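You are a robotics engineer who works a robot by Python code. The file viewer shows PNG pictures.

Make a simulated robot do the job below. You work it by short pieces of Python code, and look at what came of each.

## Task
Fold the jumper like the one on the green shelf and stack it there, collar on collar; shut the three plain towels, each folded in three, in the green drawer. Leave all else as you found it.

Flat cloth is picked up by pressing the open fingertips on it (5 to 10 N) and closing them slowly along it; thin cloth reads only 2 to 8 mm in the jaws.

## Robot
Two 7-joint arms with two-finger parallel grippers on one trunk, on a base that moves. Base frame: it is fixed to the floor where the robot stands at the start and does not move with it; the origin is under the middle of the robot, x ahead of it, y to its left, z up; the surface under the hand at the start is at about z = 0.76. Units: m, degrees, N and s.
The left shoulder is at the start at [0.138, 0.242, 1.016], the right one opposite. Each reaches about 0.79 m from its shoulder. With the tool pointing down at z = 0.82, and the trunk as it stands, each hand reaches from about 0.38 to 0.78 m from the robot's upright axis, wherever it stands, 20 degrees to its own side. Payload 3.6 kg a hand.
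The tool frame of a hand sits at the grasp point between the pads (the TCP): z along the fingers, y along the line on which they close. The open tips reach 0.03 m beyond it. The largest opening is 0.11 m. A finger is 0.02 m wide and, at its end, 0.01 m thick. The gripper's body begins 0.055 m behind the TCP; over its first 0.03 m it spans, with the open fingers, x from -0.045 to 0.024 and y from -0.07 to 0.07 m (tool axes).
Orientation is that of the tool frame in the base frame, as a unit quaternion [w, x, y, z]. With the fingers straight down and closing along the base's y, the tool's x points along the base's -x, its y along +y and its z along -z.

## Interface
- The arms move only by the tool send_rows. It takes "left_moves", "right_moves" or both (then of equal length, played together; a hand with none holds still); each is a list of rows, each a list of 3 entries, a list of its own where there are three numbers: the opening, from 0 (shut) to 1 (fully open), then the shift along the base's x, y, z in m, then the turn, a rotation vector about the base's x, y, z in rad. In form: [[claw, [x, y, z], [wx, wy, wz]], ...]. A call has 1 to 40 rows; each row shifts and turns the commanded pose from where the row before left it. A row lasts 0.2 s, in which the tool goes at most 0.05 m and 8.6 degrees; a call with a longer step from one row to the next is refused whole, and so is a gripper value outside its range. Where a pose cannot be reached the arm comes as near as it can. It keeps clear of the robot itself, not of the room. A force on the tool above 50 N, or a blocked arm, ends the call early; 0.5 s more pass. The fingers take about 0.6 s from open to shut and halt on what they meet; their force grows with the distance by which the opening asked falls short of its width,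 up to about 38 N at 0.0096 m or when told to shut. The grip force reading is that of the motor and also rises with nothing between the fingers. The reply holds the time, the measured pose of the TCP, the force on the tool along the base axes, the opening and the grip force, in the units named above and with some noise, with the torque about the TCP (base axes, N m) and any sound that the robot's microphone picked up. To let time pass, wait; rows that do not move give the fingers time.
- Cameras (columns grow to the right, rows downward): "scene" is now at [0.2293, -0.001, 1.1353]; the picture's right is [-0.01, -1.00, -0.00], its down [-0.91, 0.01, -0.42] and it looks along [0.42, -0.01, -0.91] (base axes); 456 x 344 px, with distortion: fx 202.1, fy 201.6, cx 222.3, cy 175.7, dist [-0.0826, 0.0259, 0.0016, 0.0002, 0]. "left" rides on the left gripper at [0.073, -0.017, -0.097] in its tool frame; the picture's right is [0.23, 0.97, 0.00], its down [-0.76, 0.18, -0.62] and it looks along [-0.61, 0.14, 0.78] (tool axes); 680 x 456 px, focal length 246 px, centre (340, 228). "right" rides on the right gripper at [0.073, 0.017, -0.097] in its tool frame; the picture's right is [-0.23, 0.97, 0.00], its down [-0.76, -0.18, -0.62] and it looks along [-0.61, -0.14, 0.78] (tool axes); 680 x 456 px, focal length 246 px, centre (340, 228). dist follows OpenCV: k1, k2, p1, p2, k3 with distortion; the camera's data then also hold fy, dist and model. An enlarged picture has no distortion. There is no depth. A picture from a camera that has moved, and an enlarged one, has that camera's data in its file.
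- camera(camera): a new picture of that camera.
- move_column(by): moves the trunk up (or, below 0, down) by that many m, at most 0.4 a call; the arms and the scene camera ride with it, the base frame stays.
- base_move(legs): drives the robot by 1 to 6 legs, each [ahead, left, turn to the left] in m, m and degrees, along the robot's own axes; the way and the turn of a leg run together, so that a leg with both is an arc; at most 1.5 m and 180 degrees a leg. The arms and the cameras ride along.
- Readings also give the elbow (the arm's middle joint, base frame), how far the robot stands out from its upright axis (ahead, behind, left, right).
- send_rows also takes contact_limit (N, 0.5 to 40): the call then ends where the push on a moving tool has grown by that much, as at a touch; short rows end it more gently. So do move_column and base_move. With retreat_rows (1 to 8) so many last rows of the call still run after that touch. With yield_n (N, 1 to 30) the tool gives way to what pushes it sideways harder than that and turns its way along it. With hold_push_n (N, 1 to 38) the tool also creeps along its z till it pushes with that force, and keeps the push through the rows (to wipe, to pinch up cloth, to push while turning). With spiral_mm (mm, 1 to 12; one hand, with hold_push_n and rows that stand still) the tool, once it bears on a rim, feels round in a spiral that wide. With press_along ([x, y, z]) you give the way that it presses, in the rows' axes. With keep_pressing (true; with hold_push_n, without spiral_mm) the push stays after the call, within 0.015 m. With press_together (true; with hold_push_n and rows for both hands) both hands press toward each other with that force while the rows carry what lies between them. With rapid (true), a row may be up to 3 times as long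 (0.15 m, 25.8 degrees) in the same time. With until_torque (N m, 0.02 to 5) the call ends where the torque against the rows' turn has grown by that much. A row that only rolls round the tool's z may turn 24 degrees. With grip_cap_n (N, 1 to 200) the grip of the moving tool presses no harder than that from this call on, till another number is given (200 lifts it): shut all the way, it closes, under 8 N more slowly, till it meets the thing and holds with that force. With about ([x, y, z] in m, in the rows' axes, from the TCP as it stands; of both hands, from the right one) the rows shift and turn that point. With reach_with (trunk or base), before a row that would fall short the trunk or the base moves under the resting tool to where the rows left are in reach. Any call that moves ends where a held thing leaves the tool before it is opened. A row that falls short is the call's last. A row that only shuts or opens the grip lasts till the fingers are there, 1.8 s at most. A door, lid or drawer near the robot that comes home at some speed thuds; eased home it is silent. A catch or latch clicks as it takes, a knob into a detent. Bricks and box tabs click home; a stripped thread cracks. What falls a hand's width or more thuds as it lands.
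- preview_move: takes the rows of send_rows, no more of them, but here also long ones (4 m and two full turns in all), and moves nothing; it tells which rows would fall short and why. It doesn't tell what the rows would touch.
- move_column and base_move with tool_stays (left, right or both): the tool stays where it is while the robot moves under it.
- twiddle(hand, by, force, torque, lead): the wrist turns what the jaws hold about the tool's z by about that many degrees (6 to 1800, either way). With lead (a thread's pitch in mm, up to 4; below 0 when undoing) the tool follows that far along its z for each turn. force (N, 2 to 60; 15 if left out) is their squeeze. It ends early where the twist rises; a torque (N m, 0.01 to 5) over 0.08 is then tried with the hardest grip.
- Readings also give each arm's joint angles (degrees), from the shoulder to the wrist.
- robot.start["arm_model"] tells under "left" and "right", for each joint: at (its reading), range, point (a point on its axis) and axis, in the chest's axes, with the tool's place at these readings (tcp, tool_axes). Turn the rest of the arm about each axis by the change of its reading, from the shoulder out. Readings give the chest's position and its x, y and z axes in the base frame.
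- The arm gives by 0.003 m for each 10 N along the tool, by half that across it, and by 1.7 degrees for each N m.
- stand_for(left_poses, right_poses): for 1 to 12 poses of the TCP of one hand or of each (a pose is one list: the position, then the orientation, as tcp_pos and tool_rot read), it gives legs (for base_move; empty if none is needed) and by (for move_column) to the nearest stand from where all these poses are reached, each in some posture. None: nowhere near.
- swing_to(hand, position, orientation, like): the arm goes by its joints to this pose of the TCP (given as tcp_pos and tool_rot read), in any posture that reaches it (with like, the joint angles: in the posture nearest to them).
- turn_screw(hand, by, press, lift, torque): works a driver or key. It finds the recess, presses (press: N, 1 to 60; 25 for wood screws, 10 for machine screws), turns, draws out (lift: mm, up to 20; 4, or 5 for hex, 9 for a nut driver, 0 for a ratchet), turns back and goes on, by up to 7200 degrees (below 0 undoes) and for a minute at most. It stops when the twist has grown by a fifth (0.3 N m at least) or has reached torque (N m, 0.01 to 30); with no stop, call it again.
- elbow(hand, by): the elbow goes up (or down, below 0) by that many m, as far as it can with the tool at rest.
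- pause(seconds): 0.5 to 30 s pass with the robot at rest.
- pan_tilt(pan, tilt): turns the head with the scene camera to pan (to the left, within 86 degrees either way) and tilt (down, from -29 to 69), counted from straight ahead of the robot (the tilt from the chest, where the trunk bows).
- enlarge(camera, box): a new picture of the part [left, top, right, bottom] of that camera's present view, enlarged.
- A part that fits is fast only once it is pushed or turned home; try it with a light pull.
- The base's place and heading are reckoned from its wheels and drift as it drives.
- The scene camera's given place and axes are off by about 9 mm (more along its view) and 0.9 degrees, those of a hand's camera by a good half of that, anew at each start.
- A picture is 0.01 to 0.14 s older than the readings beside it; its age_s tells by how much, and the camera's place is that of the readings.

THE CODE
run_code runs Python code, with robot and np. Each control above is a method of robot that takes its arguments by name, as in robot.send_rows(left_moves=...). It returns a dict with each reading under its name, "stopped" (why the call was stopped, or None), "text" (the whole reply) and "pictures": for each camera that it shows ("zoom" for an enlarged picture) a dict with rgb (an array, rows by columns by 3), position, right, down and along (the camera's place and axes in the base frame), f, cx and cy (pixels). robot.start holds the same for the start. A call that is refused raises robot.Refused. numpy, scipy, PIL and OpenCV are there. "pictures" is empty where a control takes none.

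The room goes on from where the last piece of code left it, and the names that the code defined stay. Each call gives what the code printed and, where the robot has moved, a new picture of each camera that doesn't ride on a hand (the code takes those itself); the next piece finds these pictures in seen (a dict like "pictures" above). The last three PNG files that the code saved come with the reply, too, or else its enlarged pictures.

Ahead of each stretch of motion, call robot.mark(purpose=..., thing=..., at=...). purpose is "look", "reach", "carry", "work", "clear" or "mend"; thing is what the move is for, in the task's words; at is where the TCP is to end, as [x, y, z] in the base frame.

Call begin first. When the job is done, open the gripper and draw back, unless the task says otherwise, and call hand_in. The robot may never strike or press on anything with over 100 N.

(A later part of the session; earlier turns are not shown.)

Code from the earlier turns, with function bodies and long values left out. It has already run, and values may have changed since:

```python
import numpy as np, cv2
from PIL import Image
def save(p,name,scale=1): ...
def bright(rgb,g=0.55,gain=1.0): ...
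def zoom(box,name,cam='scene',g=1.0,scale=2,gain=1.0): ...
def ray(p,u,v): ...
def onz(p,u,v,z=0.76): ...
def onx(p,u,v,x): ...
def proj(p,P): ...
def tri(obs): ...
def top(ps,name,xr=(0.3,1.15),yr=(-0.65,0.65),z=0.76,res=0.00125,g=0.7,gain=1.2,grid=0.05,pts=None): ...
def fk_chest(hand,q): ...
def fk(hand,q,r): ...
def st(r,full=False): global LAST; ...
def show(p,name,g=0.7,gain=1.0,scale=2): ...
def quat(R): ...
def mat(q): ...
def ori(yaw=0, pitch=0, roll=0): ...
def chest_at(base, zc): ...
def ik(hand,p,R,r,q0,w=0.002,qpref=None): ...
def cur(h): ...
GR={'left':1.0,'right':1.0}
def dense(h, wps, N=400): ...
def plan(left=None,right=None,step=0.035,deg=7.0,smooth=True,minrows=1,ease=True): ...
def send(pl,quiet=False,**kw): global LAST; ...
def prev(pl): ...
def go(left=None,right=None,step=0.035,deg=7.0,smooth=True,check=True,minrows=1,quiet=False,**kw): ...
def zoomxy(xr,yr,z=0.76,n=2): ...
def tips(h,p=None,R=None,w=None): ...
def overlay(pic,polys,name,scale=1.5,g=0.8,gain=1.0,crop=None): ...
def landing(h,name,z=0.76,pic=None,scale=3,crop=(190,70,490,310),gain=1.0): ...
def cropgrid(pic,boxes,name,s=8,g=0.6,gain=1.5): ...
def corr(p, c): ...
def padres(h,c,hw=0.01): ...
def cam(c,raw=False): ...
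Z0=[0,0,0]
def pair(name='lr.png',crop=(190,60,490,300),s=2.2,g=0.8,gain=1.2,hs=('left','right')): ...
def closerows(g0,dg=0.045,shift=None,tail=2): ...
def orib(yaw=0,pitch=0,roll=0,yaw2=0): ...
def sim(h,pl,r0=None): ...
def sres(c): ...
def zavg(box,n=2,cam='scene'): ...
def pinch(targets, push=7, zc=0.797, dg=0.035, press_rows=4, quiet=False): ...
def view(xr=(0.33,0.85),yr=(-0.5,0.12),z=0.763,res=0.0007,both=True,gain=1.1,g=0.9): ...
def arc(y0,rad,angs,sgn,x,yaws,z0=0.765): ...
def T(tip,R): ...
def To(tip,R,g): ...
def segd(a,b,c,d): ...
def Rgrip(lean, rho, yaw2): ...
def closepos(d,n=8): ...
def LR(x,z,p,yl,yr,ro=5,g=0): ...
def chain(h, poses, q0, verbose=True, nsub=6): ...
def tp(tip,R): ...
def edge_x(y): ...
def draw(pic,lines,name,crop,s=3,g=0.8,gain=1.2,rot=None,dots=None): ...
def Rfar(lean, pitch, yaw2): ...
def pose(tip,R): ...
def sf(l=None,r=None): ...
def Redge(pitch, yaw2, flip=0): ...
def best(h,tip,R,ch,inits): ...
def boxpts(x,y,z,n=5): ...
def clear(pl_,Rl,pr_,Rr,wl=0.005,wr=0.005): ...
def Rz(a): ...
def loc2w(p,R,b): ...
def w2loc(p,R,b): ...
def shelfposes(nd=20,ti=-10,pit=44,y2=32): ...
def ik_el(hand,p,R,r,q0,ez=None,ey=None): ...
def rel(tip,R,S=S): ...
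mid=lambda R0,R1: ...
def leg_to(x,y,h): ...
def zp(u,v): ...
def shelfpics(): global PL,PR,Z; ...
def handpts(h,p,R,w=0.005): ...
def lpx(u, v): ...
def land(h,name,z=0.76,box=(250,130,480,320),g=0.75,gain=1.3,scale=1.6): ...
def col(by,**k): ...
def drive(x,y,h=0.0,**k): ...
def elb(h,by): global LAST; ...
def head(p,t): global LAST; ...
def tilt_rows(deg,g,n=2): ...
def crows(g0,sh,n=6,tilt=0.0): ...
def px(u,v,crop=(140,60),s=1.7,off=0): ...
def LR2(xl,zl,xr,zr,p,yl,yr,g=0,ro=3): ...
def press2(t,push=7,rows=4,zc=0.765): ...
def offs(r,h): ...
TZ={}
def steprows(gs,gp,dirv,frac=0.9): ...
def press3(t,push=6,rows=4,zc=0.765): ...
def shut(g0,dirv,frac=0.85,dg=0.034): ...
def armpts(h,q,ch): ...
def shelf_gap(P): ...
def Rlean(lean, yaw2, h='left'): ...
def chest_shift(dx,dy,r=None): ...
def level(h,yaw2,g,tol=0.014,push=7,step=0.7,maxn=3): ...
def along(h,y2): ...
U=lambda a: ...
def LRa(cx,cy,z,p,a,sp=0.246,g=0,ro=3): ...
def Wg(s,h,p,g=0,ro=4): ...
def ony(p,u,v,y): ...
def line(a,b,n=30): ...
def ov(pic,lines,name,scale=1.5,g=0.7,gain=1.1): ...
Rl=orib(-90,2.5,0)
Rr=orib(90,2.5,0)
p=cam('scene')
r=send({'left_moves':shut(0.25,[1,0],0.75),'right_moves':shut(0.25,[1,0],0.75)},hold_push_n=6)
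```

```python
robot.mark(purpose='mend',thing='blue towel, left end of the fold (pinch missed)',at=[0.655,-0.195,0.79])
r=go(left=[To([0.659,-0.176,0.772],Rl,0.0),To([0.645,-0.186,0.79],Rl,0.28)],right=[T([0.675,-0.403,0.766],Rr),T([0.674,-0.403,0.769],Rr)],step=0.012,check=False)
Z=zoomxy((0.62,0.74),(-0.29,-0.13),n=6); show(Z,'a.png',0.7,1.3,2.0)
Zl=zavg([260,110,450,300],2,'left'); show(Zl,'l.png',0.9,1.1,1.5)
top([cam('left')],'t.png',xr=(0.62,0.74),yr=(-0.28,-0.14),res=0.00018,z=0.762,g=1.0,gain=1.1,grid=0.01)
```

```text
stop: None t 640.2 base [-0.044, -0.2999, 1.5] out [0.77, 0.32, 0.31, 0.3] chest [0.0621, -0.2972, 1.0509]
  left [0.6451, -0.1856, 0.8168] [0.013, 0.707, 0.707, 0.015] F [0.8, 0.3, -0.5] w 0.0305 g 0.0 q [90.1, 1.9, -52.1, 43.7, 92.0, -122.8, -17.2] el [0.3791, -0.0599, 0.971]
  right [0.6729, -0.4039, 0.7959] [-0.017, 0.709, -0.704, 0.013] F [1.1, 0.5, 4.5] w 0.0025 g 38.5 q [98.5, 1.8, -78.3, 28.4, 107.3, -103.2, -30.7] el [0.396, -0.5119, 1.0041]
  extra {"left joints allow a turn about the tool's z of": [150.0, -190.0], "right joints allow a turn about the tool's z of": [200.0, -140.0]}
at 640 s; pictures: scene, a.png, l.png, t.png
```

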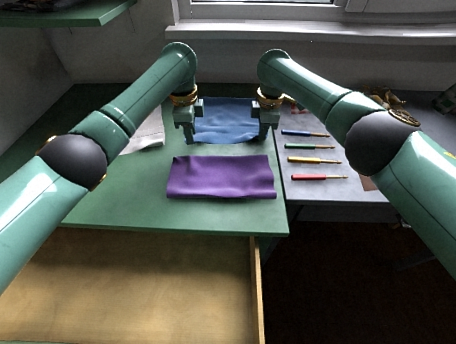

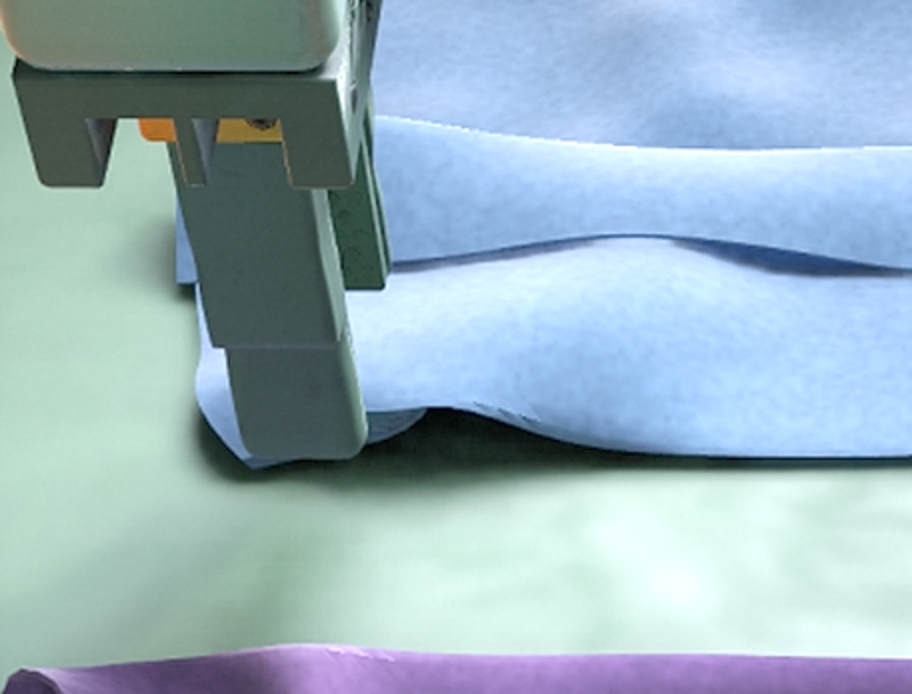

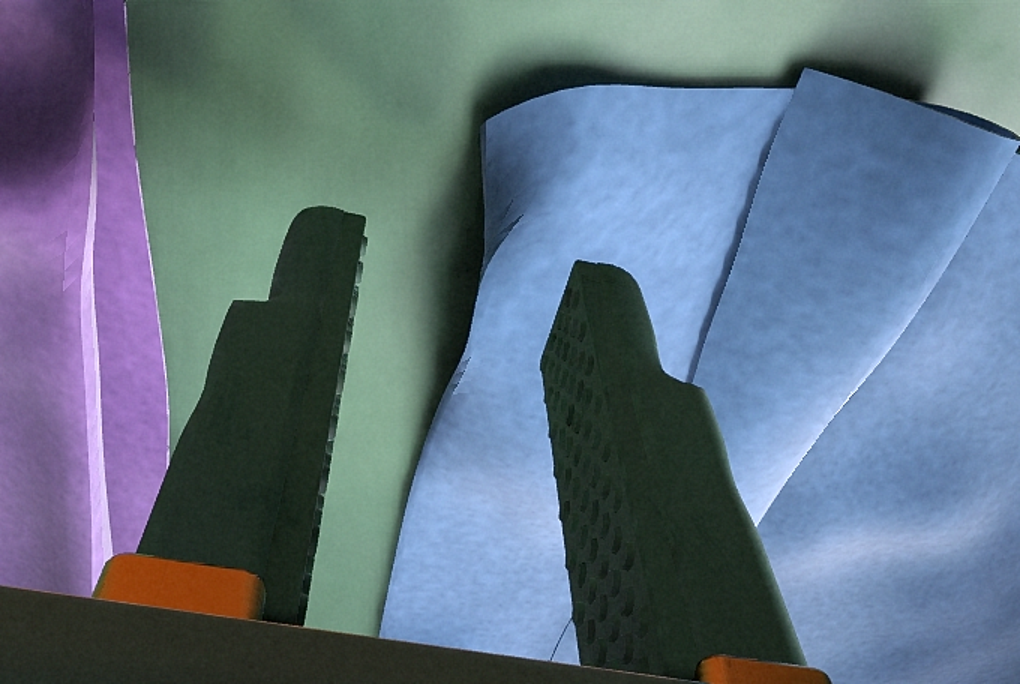

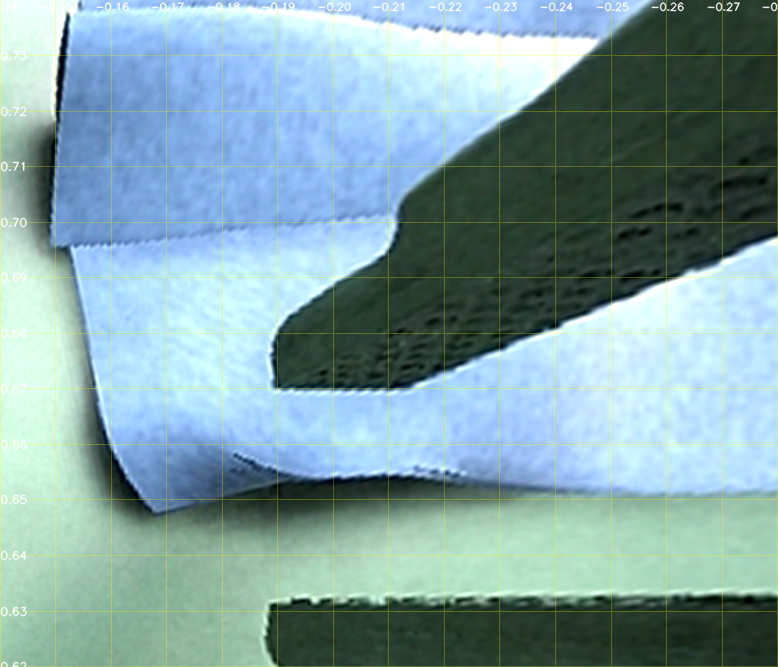

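```python
def fromN(N,pitch,w,h='left',yaw2=0):
    R=orib(-90 if h=='left' else 90,pitch,0,yaw2); pr=np.radians(pitch); a=np.radians(yaw2)
    c=np.array([np.cos(pr)*np.cos(a),np.cos(pr)*np.sin(a),np.sin(pr)])
    return To(np.array(N)+c*w/2,R,w/0.11)
w=0.026
L=[fromN([0.634,-0.195,0.777],18,w),fromN([0.642,-0.198,0.7645],30,w),fromN([0.659,-0.198,0.763],30,w)]
r=go(left=L,step=0.01,deg=6)
Zl=zavg([260,110,450,300],2,'left'); show(Zl,'l.png',0.9,1.1,1.5)
```

```text
8 rows: every row is in reach
stop: None t 642.2 base [-0.044, -0.2999, 1.5] out [0.77, 0.32, 0.36, 0.3] chest [0.0621, -0.2972, 1.051]
  left [0.6555, -0.1985, 0.7955] [0.184, 0.683, 0.683, 0.182] F [0.3, -0.3, -0.6] w 0.0277 g 0.1 q [78.0, 12.6, -57.5, 74.6, 63.8, -100.0, -12.7] el [0.3519, -0.0039, 0.9079]
  right [0.6729, -0.4039, 0.7958] [-0.017, 0.709, -0.704, 0.013] F [1.0, 0.4, 4.8] w 0.0025 g 38.2 q [98.5, 1.8, -78.3, 28.4, 107.3, -103.2, -30.7] el [0.396, -0.5119, 1.0041]
  extra {"left joints allow a turn about the tool's z of": [160.0, -220.0]}
at 642 s; pictures: scene, l.png
```

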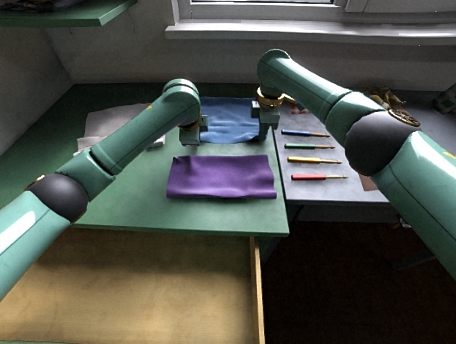

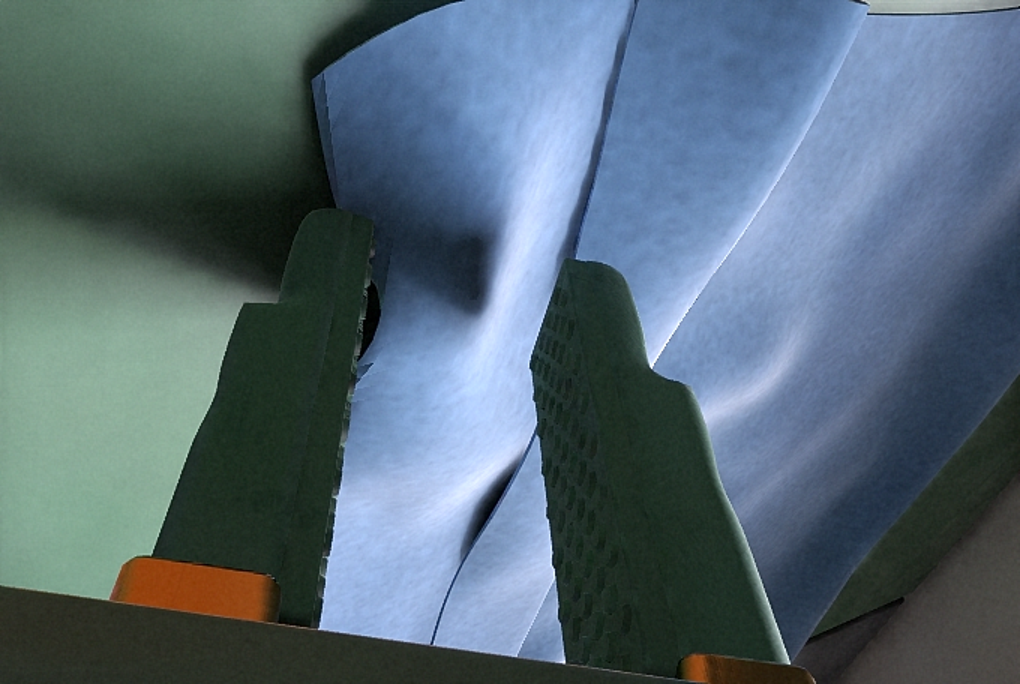

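```python
w=0.0277
L=[fromN([0.659,-0.198,0.7625],18,w),fromN([0.659,-0.198,0.7615],6,w)]
r=go(left=L,step=0.01,deg=6,quiet=True); TZ['left']=np.array(r['left_torque']); g=GR['left']
r=send({'left_moves':[[g,Z0,Z0]]*4},hold_push_n=5,quiet=True); print(r['left_tcp_pos'],r['left_wrist_force'],offs(r,'left'),r['left_joint angles'])
Zl=zavg([260,110,450,300],2,'left'); show(Zl,'l.png',0.9,1.1,1.5)
```

```text
5 rows: every row is in reach
[0.6694, -0.198, 0.7904] [-0.6, -0.4, 5.2] [-0.016  0.01 ] [92.3, -5.0, -52.2, 27.3, 80.0, -106.3, -31.8]
at 645 s; pictures: scene, l.png
```

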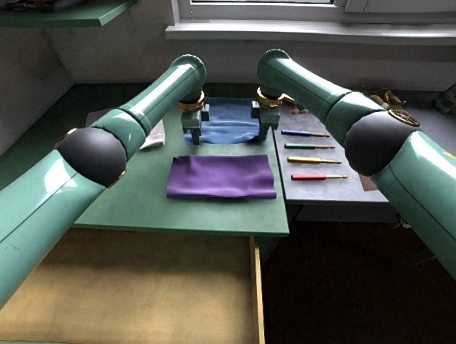

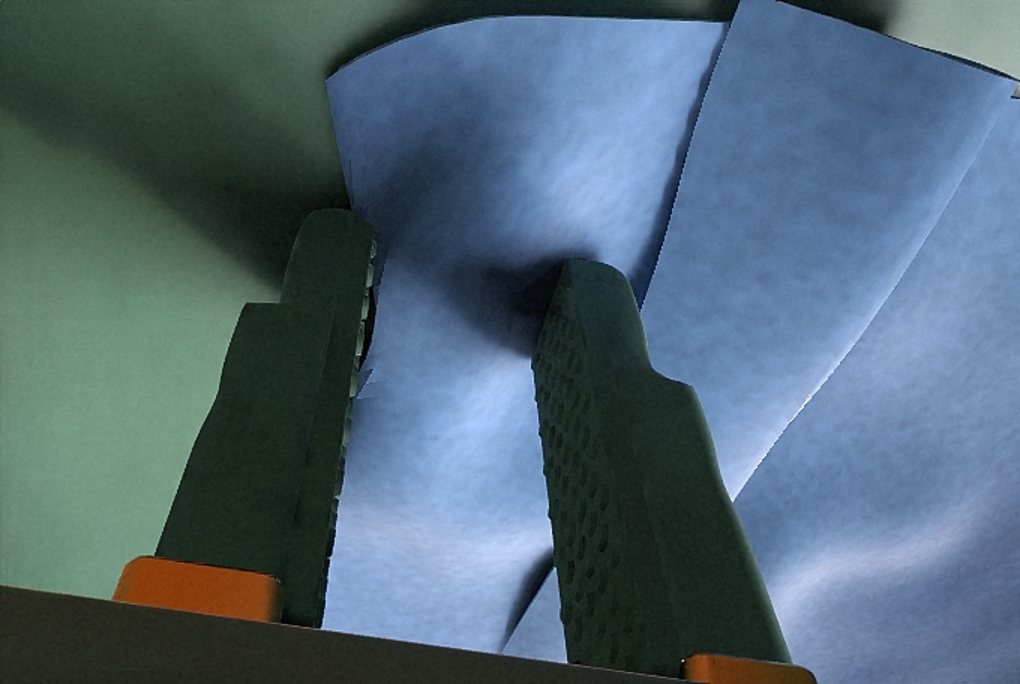

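```python
r=send({'left_moves':shut(0.252,[1,0],0.4,dg=0.03)},hold_push_n=7)
Zl=zavg([260,110,450,300],2,'left'); show(Zl,'l.png',0.9,1.1,1.5)
```

```text
stop: None t 646.6 base [-0.044, -0.2999, 1.5] out [0.77, 0.32, 0.3, 0.3] chest [0.0614, -0.297, 1.0511]
  left [0.674, -0.198, 0.7898] [0.036, 0.706, 0.706, 0.037] F [-1.5, -0.2, 7.0] w 0.0045 g 6.8 q [94.6, -7.8, -52.4, 19.7, 78.7, -102.4, -36.4] el [0.379, -0.1129, 0.9962]
  right [0.6722, -0.4035, 0.7962] [-0.017, 0.709, -0.704, 0.013] F [0.6, 0.4, 4.4] w 0.0025 g 38.4 q [98.5, 1.8, -78.3, 28.4, 107.3, -103.2, -30.7] el [0.396, -0.5119, 1.0041]
  extra {'left_mean force': [-1.24, 0.3, 6.6], 'right_mean force': [0.75, 0.56, 4.36], "left joints allow a turn about the tool's z of": [130.0, -210.0]}
at 647 s; pictures: scene, l.png
```

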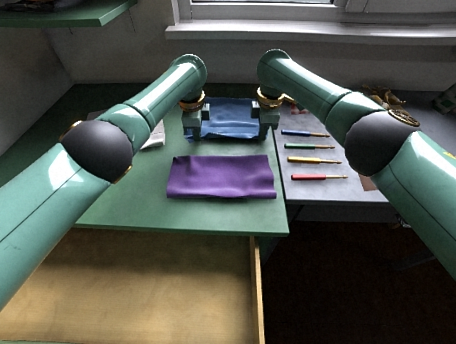

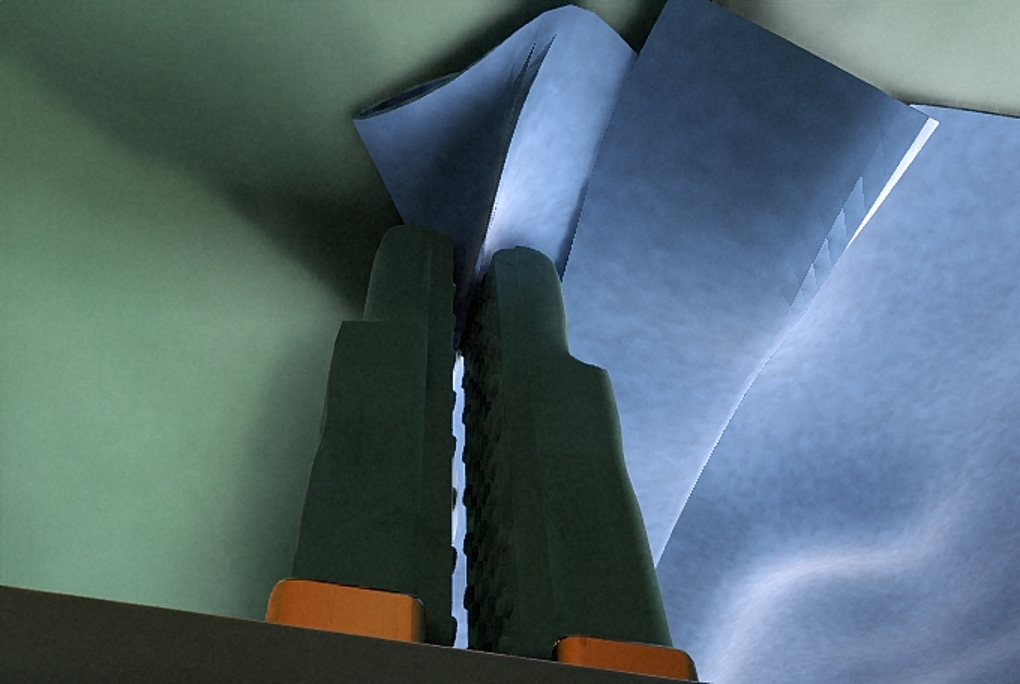

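```python
robot.mark(purpose='carry',thing='blue towel, into the green drawer',at=[0.29,-0.11,0.67])
yl,yr=-0.196,-0.405
W=[LR2(0.673,0.785,0.672,0.793,9,-0.1975,-0.404,ro=0),LR2(0.675,0.92,0.675,0.928,20,yl,yr,ro=1),LR2(0.672,1.065,0.672,1.073,30,yl,yr,ro=2)]
r=go(left=[w[0] for w in W],right=[w[1] for w in W],step=0.03)
p=cam('scene'); show(p,'s.png',0.6,1.3,2.2)
ims=[bright(cam(h)['rgb'],0.7,1.2) for h in ('left','right')]; Image.fromarray(np.hstack(ims)).save('lr.png')
```

```text
12 rows: every row is in reach
stop: None t 649.6 base [-0.044, -0.2999, 1.5] out [0.73, 0.32, 0.32, 0.39] chest [0.0623, -0.297, 1.0516]
  left [0.6582, -0.1952, 1.0874] [0.194, 0.681, 0.685, 0.172] F [0.1, -1.5, -0.4] w 0.0042 g 4.5 q [109.1, 4.9, -44.8, 61.0, 94.8, -134.3, -3.1] el [0.3861, -0.041, 1.078]
  right [0.6576, -0.406, 1.0967] [0.194, -0.679, 0.687, -0.169] F [-0.2, 1.6, -0.2] w 0.0025 g 38.3 q [123.1, 17.7, -74.1, 65.0, 112.0, -115.0, -4.7] el [0.38, -0.5991, 1.1379]
  extra {"left joints allow a turn about the tool's z of": [170.0, -180.0], "right joints allow a turn about the tool's z of": [210.0, -170.0]}
at 650 s; pictures: scene, s.png, lr.png
```

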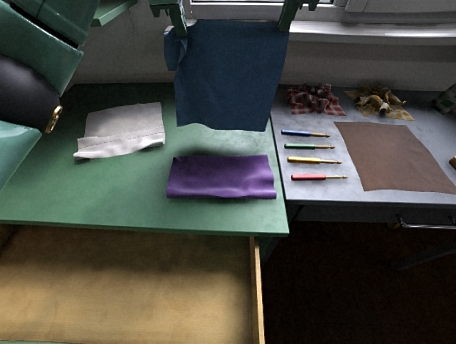

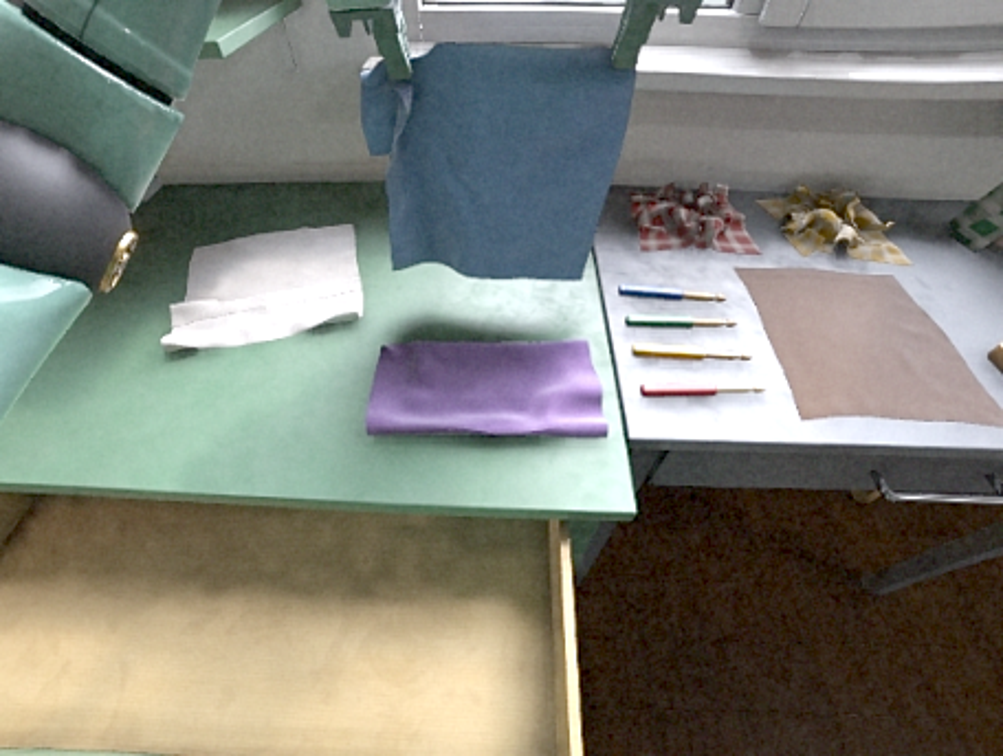

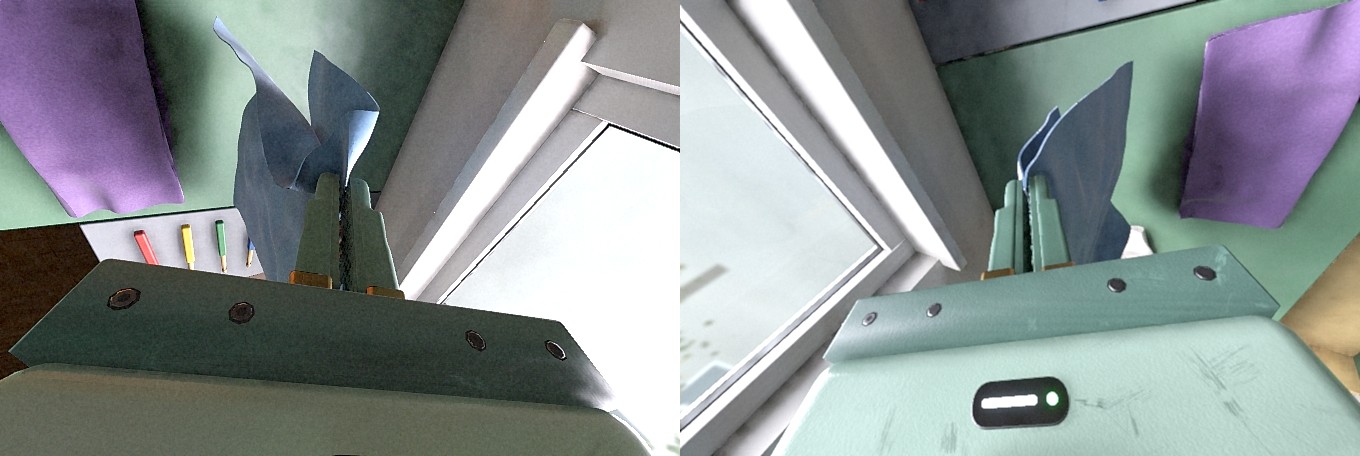

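```python
Z=zavg([140,0,310,140],4); show(Z,'a.png',0.55,1.6,2.2)
Zl=zavg([190,0,430,240],2,'left'); show(Zl,'l.png',0.6,1.3,1.5)
Zr=zavg([280,30,490,240],2,'right'); show(Zr,'r.png',0.6,1.3,1.5)
pl_=cam('left'); pr_=cam('right'); p=cam('scene')
print('B left',tri([(p,393/2.2,270/2.2),(pl_,217,17)]),'B right',tri([(p,582/2.2,279/2.2),(pr_,1132-680,62)]))
```

```text
B left (array([ 0.653, -0.153,  0.839]), [0.0012, 0.0012]) B right (array([ 0.668, -0.409,  0.814]), [0.0057, 0.0057])
at 653 s; pictures: a.png, l.png, r.png
```

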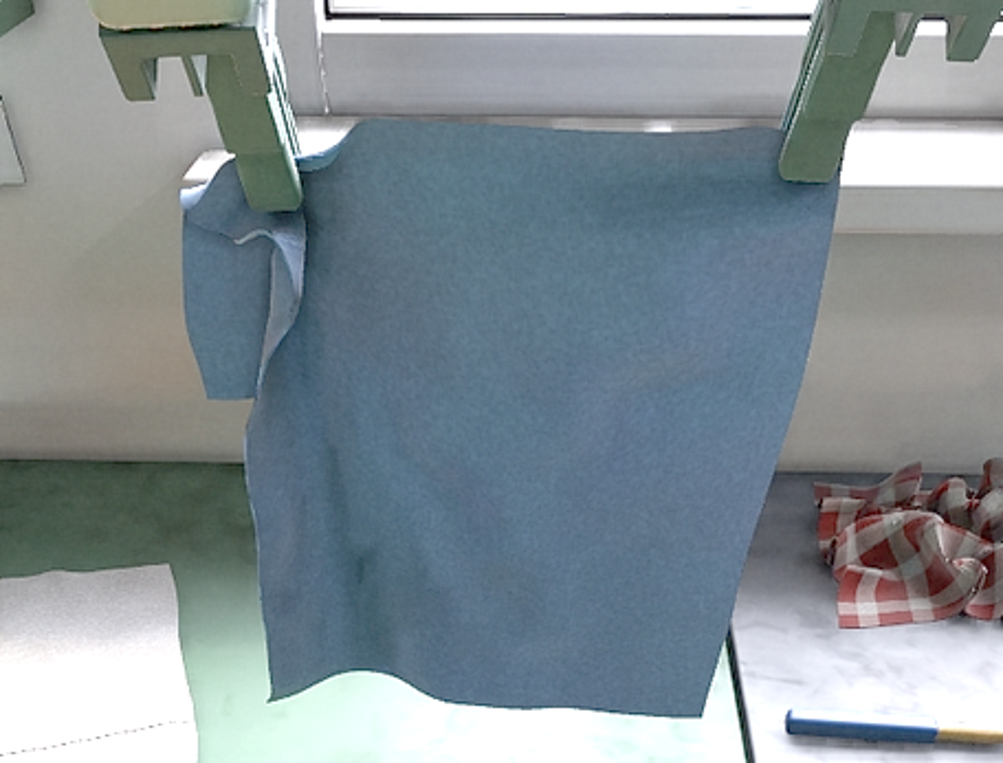

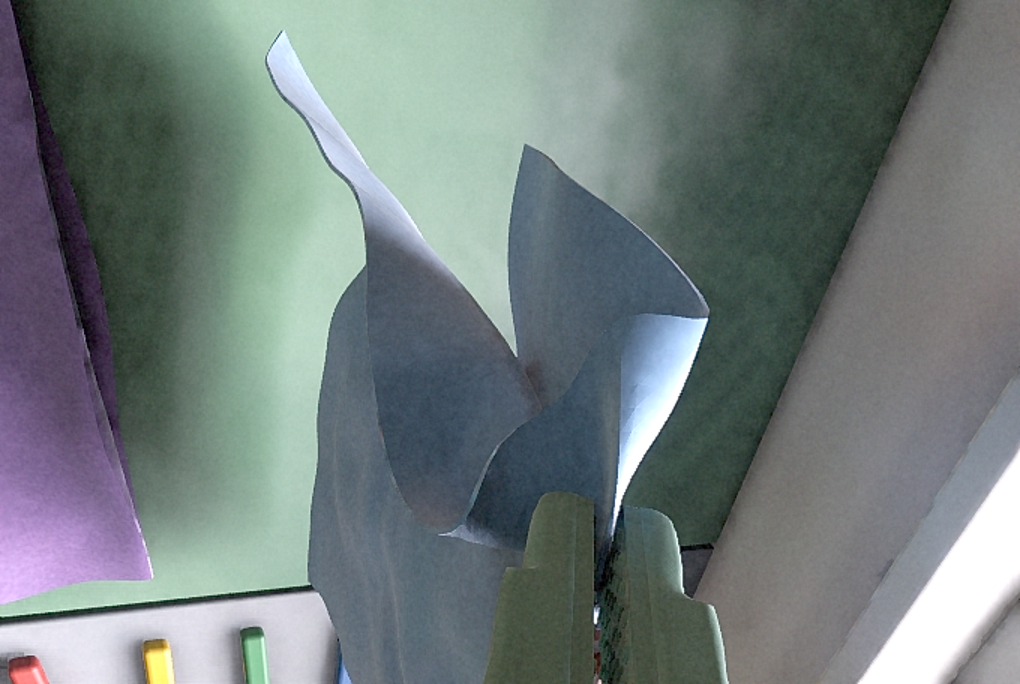

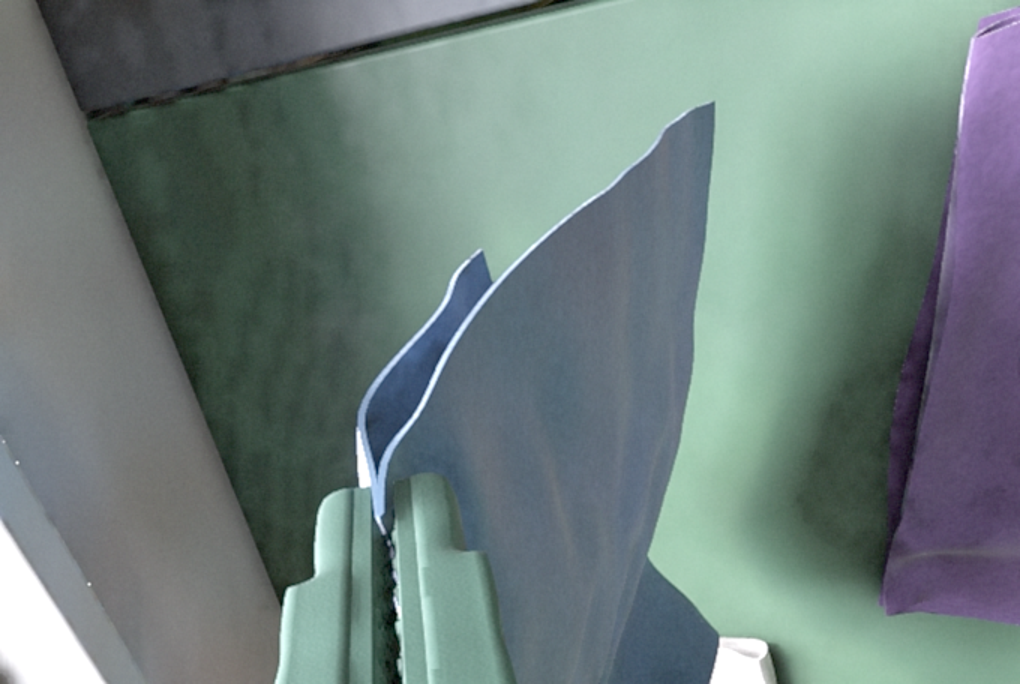

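```python
print('BL',tri([(Z,270/2.2,701/2.2),(Zl,283/1.5,31/1.5)])); print('BR',tri([(Z,702/2.2,717/2.2),(Zr,714/1.5,102/1.5)]))
print('AL',tri([(Z,206/2.2,399/2.2),(Zl,526/1.5,145/1.5)])); print('AR',ony(Zr,480/1.5,250/1.5,-0.418))
print('top left',tri([(Z,182/2.2,195/2.2),(Zl,708/1.5,317/1.5)]),'old nose',tri([(Z,302/2.2,250/2.2),(Zl,440/1.5,535/1.5)]))
for u,v in [(365,671),(450,703),(560,710)]: print(onx(Z,u/2.2,v/2.2,0.672))
for u,v in [(365,120),(560,128),(770,128)]: print('top',onx(Z,u/2.2,v/2.2,0.668))
```

```text
BL (array([ 0.672, -0.147,  0.805]), [0.0003, 0.0003])
BR (array([ 0.675, -0.411,  0.794]), [0.0018, 0.0018])
AL (array([ 0.689, -0.144,  0.973]), [0.0018, 0.0018])
AR [ 0.701 -0.418  0.959]
top left (array([ 0.686, -0.153,  1.057]), [0.0016, 0.0016]) old nose (array([ 0.649, -0.205,  1.046]), [0.0021, 0.0021])
[ 0.672 -0.207  0.828]
[ 0.672 -0.256  0.805]
[ 0.672 -0.322  0.801]
top [ 0.668 -0.234  1.085]
top [ 0.668 -0.308  1.083]
top [ 0.668 -0.388  1.083]
at 653 s; pictures: none, as the robot has not moved
```

```python
r=drive(-0.355,-0.222,0)
yl,yr=-0.117,-0.325
W=[LR2(0.338,1.01,0.338,1.026,25,yl,yr,ro=1),LR2(0.330,0.912,0.330,0.930,20,yl,yr,ro=1)]
r=go(left=[w[0] for w in W],right=[w[1] for w in W],step=0.028)
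p=cam('scene'); show(p,'s.png',0.6,1.3,2.2)
ims=[bright(cam(h)['rgb'],0.7,1.2) for h in ('left','right')]; Image.fromarray(np.hstack(ims)).save('lr.png')
```

```text
stop: None t 655.7 base [-0.3596, -0.221, -0.1] out [0.73, 0.32, 0.32, 0.39] chest [-0.2528, -0.2209, 1.0518]
  left [0.3453, -0.1322, 1.088] [0.196, 0.688, 0.677, 0.17] F [0.0, -1.6, -0.5] w 0.0042 g 5.2 q [109.1, 4.9, -44.8, 61.1, 94.7, -134.3, -3.1] el [0.077, 0.0279, 1.078]
  right [0.3397, -0.3429, 1.0972] [0.192, -0.672, 0.694, -0.171] F [0.0, 1.9, -0.1] w 0.0025 g 38.2 q [123.0, 17.7, -74.1, 65.0, 112.0, -115.0, -4.7] el [0.0581, -0.53, 1.1381]
7 rows: every row is in reach
stop: None t 657.7 base [-0.3592, -0.2211, -0.1] out [0.71, 0.32, 0.36, 0.39] chest [-0.2523, -0.221, 1.052]
  left [0.3202, -0.1174, 0.9399] [0.129, 0.695, 0.697, 0.118] F [0.2, -0.8, -0.6] w 0.0042 g 4.9 q [91.8, 11.7, -48.6, 74.9, 96.9, -134.6, 3.8] el [0.069, 0.0629, 0.9839]
  right [0.3206, -0.3256, 0.9574] [0.13, -0.694, 0.698, -0.12] F [0.1, 0.7, -0.1] w 0.0025 g 37.6 q [110.4, 19.9, -78.2, 74.5, 109.1, -110.3, -0.9] el [0.0691, -0.541, 1.0701]
  extra {"left joints allow a turn about the tool's z of": [170.0, -170.0], "right joints allow a turn about the tool's z of": [180.0, -180.0]}
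at 659 s; pictures: scene, s.png, lr.png
```

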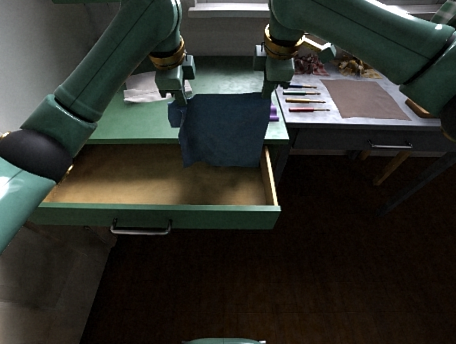

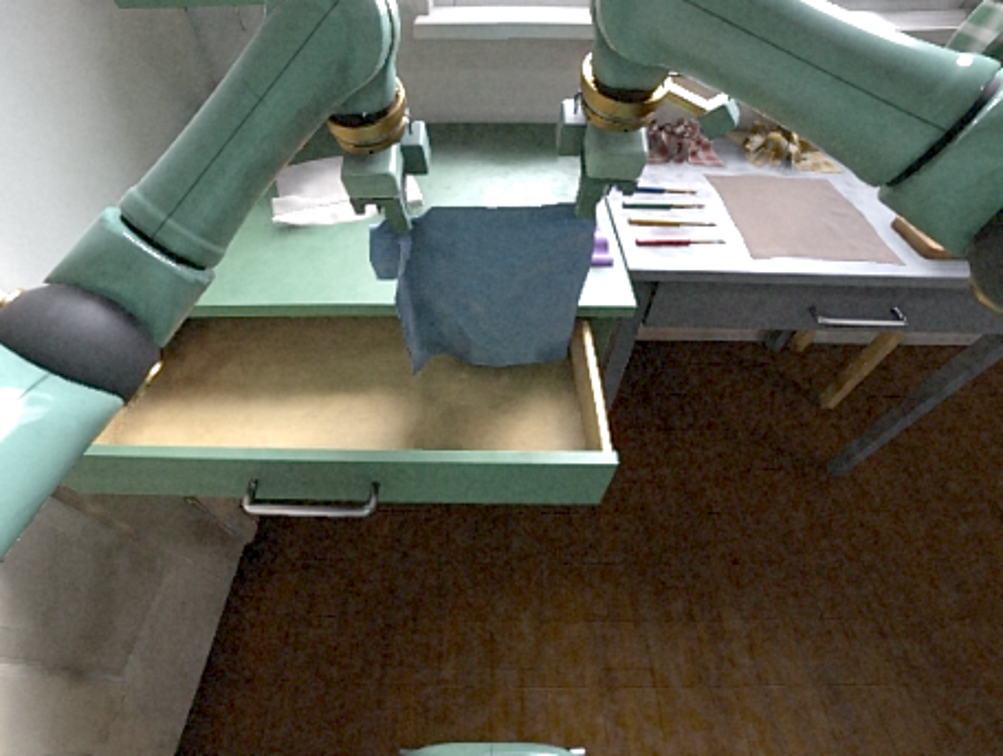

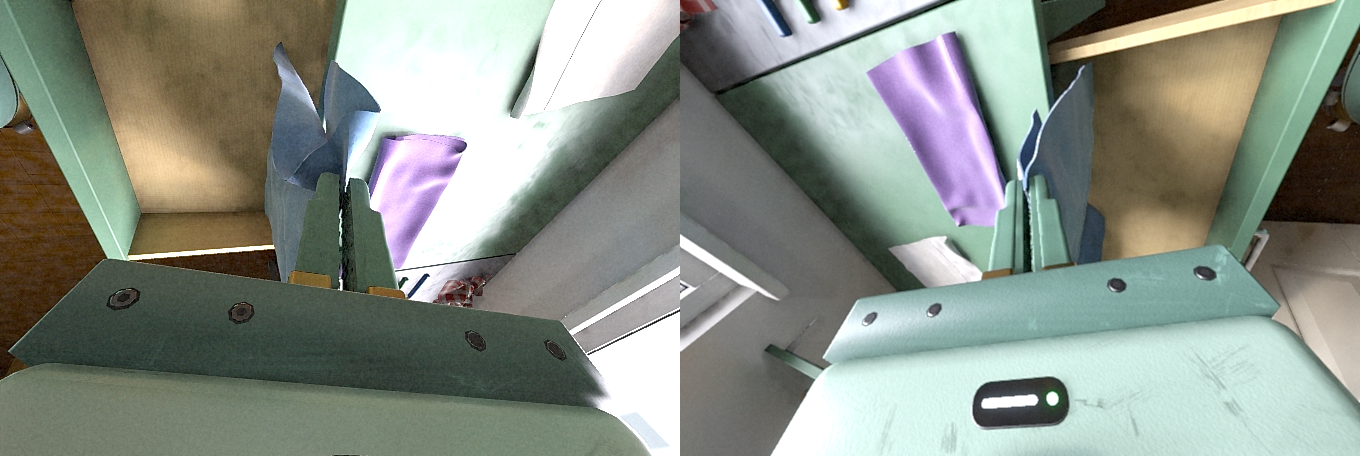

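```python
pl_=cam('left'); pr_=cam('right'); p=cam('scene')
c1=tri([(pl_,140,212),(pr_,1279-680,17)]); print('floor front-right corner',c1)
print('front inner top',onz(pl_,125,256,0.729),onz(pr_,1312-680,10,0.729),onz(pl_,60,90,0.729))
for z in (0.615,0.62,0.625): print(z,onz(pl_,140,212,z),onz(pr_,1279-680,17,z),onz(pl_,72,0,z),onz(pr_,1207-680,245,z))
print('table edge',onz(pl_,345,0,0.757),onz(pr_,1043-680,10,0.757),onz(pr_,1050-680,90,0.757))
Z=zavg([165,80,290,180],3); Zl=zavg([220,0,430,200],2,'left'); Zr=zavg([300,30,490,220],2,'right')
show(Z,'a.png',0.55,1.6,2.0); show(Zl,'l.png',0.6,1.3,1.5); show(Zr,'r.png',0.6,1.3,1.5)
```

```text
floor front-right corner (array([ 0.141, -0.346,  0.63 ]), [0.0004, 0.0004])
front inner top [ 0.143 -0.342  0.729] [ 0.153 -0.359  0.729] [ 0.151 -0.142  0.729]
0.615 [ 0.135 -0.357  0.615] [ 0.137 -0.344  0.615] [ 0.141 -0.091  0.615] [0.133 0.01  0.615]
0.62 [ 0.137 -0.353  0.62 ] [ 0.138 -0.344  0.62 ] [ 0.143 -0.091  0.62 ] [0.135 0.006 0.62 ]
0.625 [ 0.139 -0.35   0.625] [ 0.14  -0.345  0.625] [ 0.144 -0.09   0.625] [0.136 0.001 0.625]
table edge [ 0.37  -0.033  0.757] [ 0.357 -0.409  0.757] [ 0.361 -0.343  0.757]
at 661 s; pictures: a.png, l.png, r.png
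```

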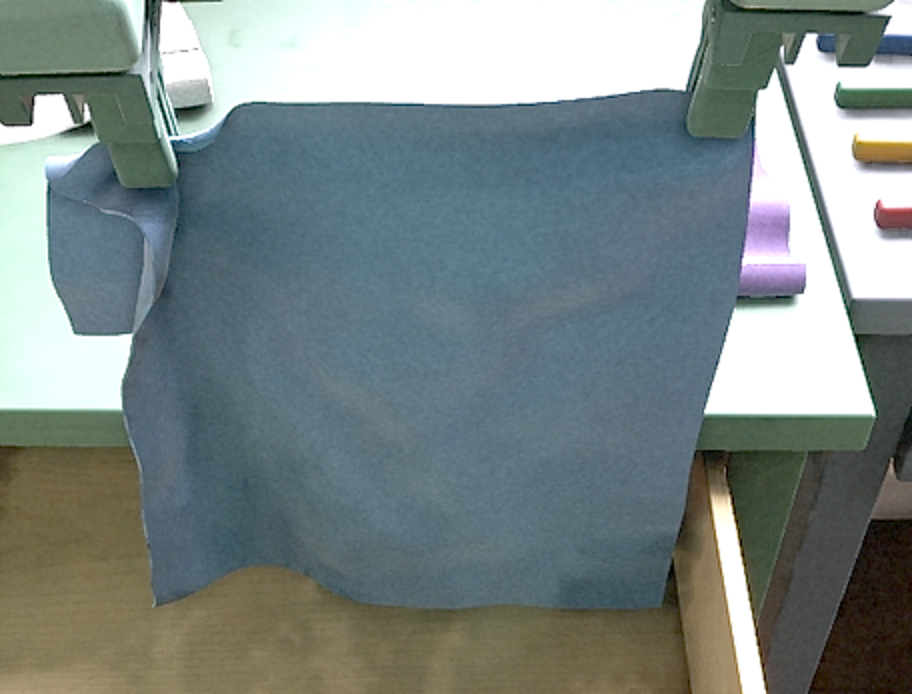

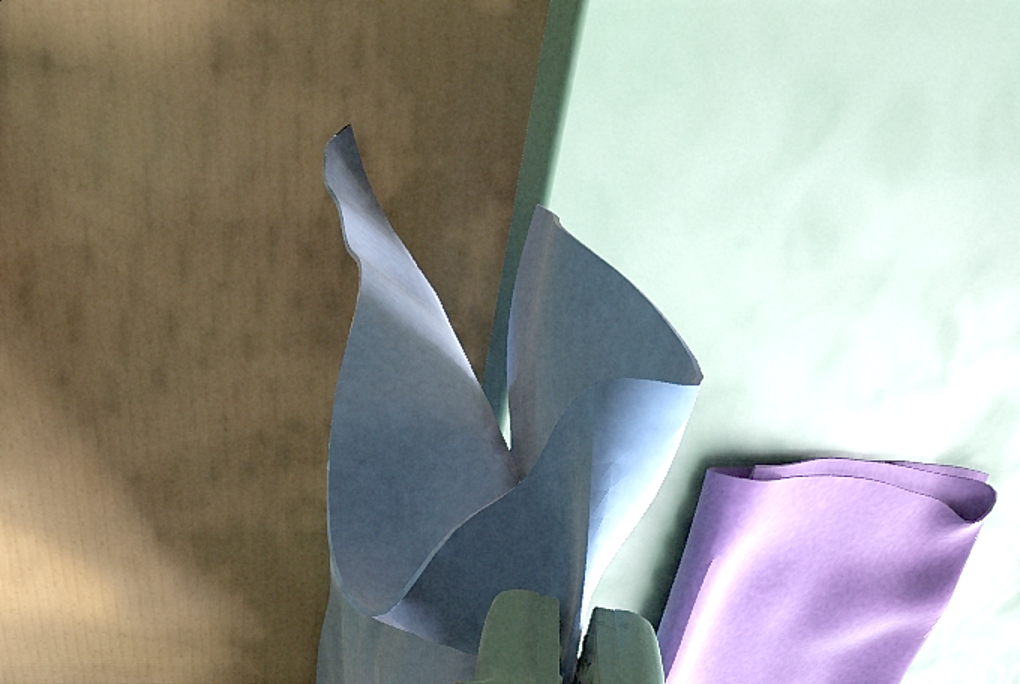

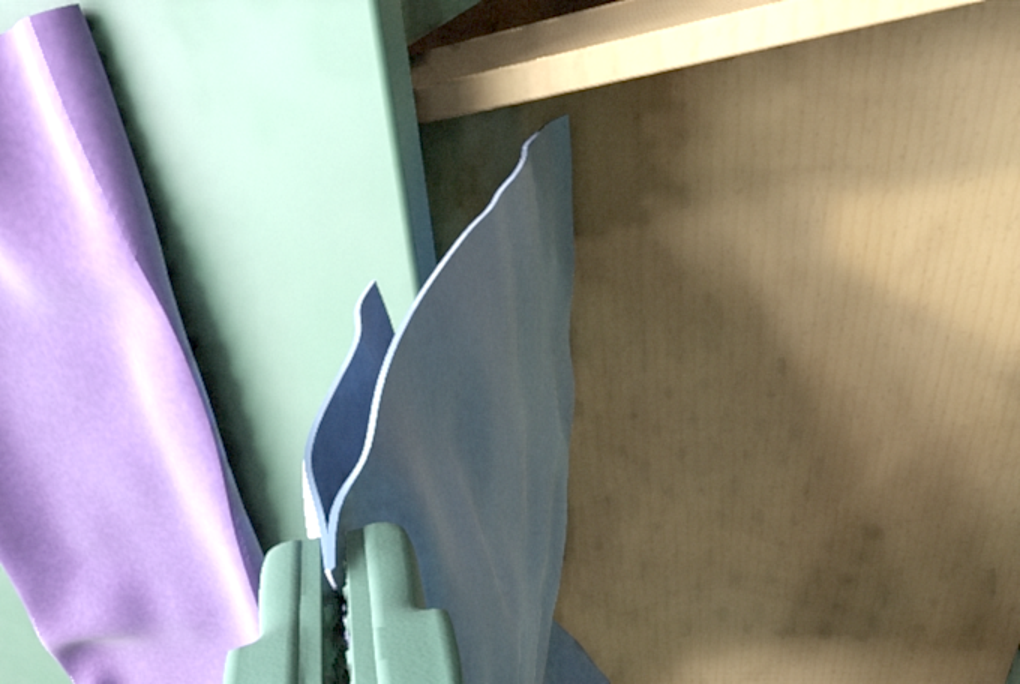

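```python
print('BL',tri([(Z,155/2,607/2),(Zl,350/1.5,125/1.5)]),'BR',tri([(Z,662/2,607/2),(Zr,568/1.5,116/1.5)]))
z0=0.627
def ribbon(xB,yl,yr,z0,path,dl=0.018,dr=0.0,skew=0.006,ro=1,F2=0.142,g=0):
    # path: (dx from B edge, height, pitch) for a hand that holds 0.283 of cloth; dl, dr: how much less each hand holds
    L=[];Rr_=[]
    for i,(dx,h,p) in enumerate(path):
        out=[]
        for d,sk in ((dl,skew),(dr,0)):
            v=np.array([dx+F2,h]) if dx<-0.15 or i>=path.index(min(path)) else np.array([0,1.0])
            v=v/np.linalg.norm(v); out.append((xB+sk+dx-d*v[0],z0+h-d*v[1]))
        a,b=LR2(out[0][0],out[0][1],out[1][0],out[1][1],p,yl,yr,g=g,ro=ro); L.append(a); Rr_.append(b)
    return L,Rr_
PATH=[(0.012,0.288,19),(-0.008,0.274,18),(-0.053,0.248,16),(-0.113,0.195,11),(-0.160,0.142,6),(-0.136,0.128,5),(-0.106,0.108,5),(-0.053,0.064,6),(-0.016,0.024,8)]
L,Rw=ribbon(0.298,-0.102,-0.310,z0,PATH,dl=0.022,dr=0.004)
for a,b in zip(L,Rw): print((a[0]+0.03*a[1][:,2]),(b[0]+0.03*b[1][:,2]))
pl=plan(left=L,right=Rw,step=0.024); prev(pl)
for h in ('left','right'):
    S=sim(h,pl); print(h,[q.round() for q,e,pts in S][::4])
def drawer_gap(P,xin=0.14,yr=-0.346,yl=0.385,xe=0.358):
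    boxes=[((xin-0.018,yr-0.02,0.61),(xin,yl+0.02,0.73)),((xin,yr-0.013,0.61),(0.6,yr,0.722)),((xe,-0.44,0.73),(1.0,0.43,0.76)),((xin,yr,0.6),(0.6,yl,0.627))]
    return [round(float(np.linalg.norm(np.maximum(0,np.maximum(np.array(lo)-P,P-np.array(hi))),axis=1).min()),3) for lo,hi in boxes]
for a,b in list(zip(L,Rw))[3:]: print(drawer_gap(handpts('left',a[0],a[1])),drawer_gap(handpts('right',b[0],b[1])))
```

```text
BL (array([ 0.336, -0.076,  0.651]), [0.0005, 0.0005]) BR (array([ 0.333, -0.344,  0.653]), [0.0016, 0.0016])
[ 0.316 -0.102  0.893] [ 0.31  -0.31   0.911]
[ 0.296 -0.102  0.879] [ 0.29  -0.31   0.897]
[ 0.251 -0.102  0.853] [ 0.245 -0.31   0.871]
[ 0.191 -0.102  0.8  ] [ 0.185 -0.31   0.818]
[ 0.147 -0.102  0.747] [ 0.139 -0.31   0.765]
[ 0.167 -0.102  0.733] [ 0.162 -0.31   0.751]
[ 0.191 -0.102  0.714] [ 0.191 -0.31   0.731]
[ 0.233 -0.102  0.678] [ 0.242 -0.31   0.689]
[ 0.266 -0.102  0.647] [ 0.278 -0.31   0.65 ]
20 rows: every row is in reach
left [array([  91.,   13.,  -49.,   77.,   97., -135.,    4.]), array([  84.,   23.,  -55.,   96.,  107., -137.,   19.]), array([  77.,   28.,  -59.,  108.,  109., -135.,   26.]), array([  69.,   27.,  -59.,  104.,  102., -131.,   20.]), array([  66.,   20.,  -55.,   85.,   86., -120.,   -1.])]
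right [array([ 110.,   19.,  -79.,   76.,  109., -110.,    1.]), array([ 107.,   26.,  -83.,   95.,  111., -110.,   14.]), array([ 102.,   29.,  -88.,  108.,  110., -107.,   23.]), array([  94.,   29.,  -89.,  104.,  106., -103.,   18.]), array([ 88.,  22., -87.,  82.,  97., -96.,   1.])]
[0.076, 0.246, 0.159, 0.17] [0.09, 0.097, 0.17, 0.188]
[0.015, 0.229, 0.17, 0.119] [0.033, 0.05, 0.186, 0.137]
[0.013, 0.222, 0.143, 0.105] [0.021, 0.038, 0.157, 0.123]
[0.027, 0.214, 0.114, 0.086] [0.036, 0.027, 0.122, 0.103]
[0.029, 0.204, 0.065, 0.049] [0.042, 0.023, 0.059, 0.06]
[0.044, 0.2, 0.034, 0.018] [0.056, 0.01, 0.022, 0.021]
at 661 s; pictures: scene
```

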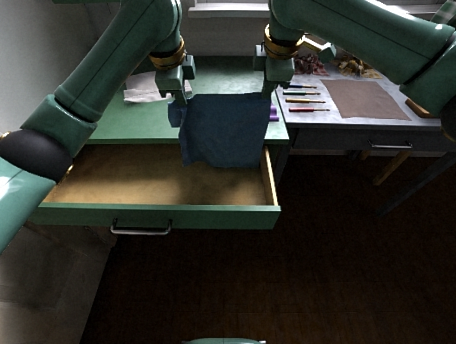

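```python
robot.mark(purpose='work',thing='blue towel, second fold in the drawer',at=[0.275,-0.306,0.68])
yl,yr=-0.098,-0.306
L,Rw=ribbon(0.299,yl,yr,z0,PATH,dl=0.021,dr=0.005)
r=go(left=L[:5],right=Rw[:5],step=0.024)
Z=zavg([140,120,300,240],3); show(Z,'a.png',0.55,1.6,2.0)
ims=[bright(cam(h)['rgb'],0.7,1.2) for h in ('left','right')]; Image.fromarray(np.hstack(ims)).save('lr.png')
top([cam('scene'),Z],'t.png',xr=(0.1,0.42),yr=(-0.4,0.0),z=0.629,res=0.0005,g=0.6,gain=1.5)
```

```text
12 rows: every row is in reach
stop: None t 663.4 base [-0.3592, -0.2211, -0.1] out [0.56, 0.32, 0.45, 0.43] chest [-0.2523, -0.2209, 1.0517]
  left [0.1441, -0.0964, 0.7778] [0.044, 0.705, 0.707, 0.028] F [0.5, -0.8, -0.4] w 0.0039 g 4.2 q [69.9, 30.2, -60.0, 112.0, 106.9, -133.4, 26.5] el [-0.0011, 0.156, 0.8871]
  right [0.1356, -0.3062, 0.7942] [-0.046, 0.706, -0.706, 0.029] F [0.0, 1.1, 0.0] w 0.0025 g 38.1 q [97.0, 29.9, -90.2, 111.9, 106.9, -104.3, 25.3] el [0.0482, -0.5918, 0.996]
  extra {"left joints allow a turn about the tool's z of": [210.0, -150.0], "right joints allow a turn about the tool's z of": [150.0, -220.0]}
at 664 s; pictures: scene, a.png, lr.png, t.png
```

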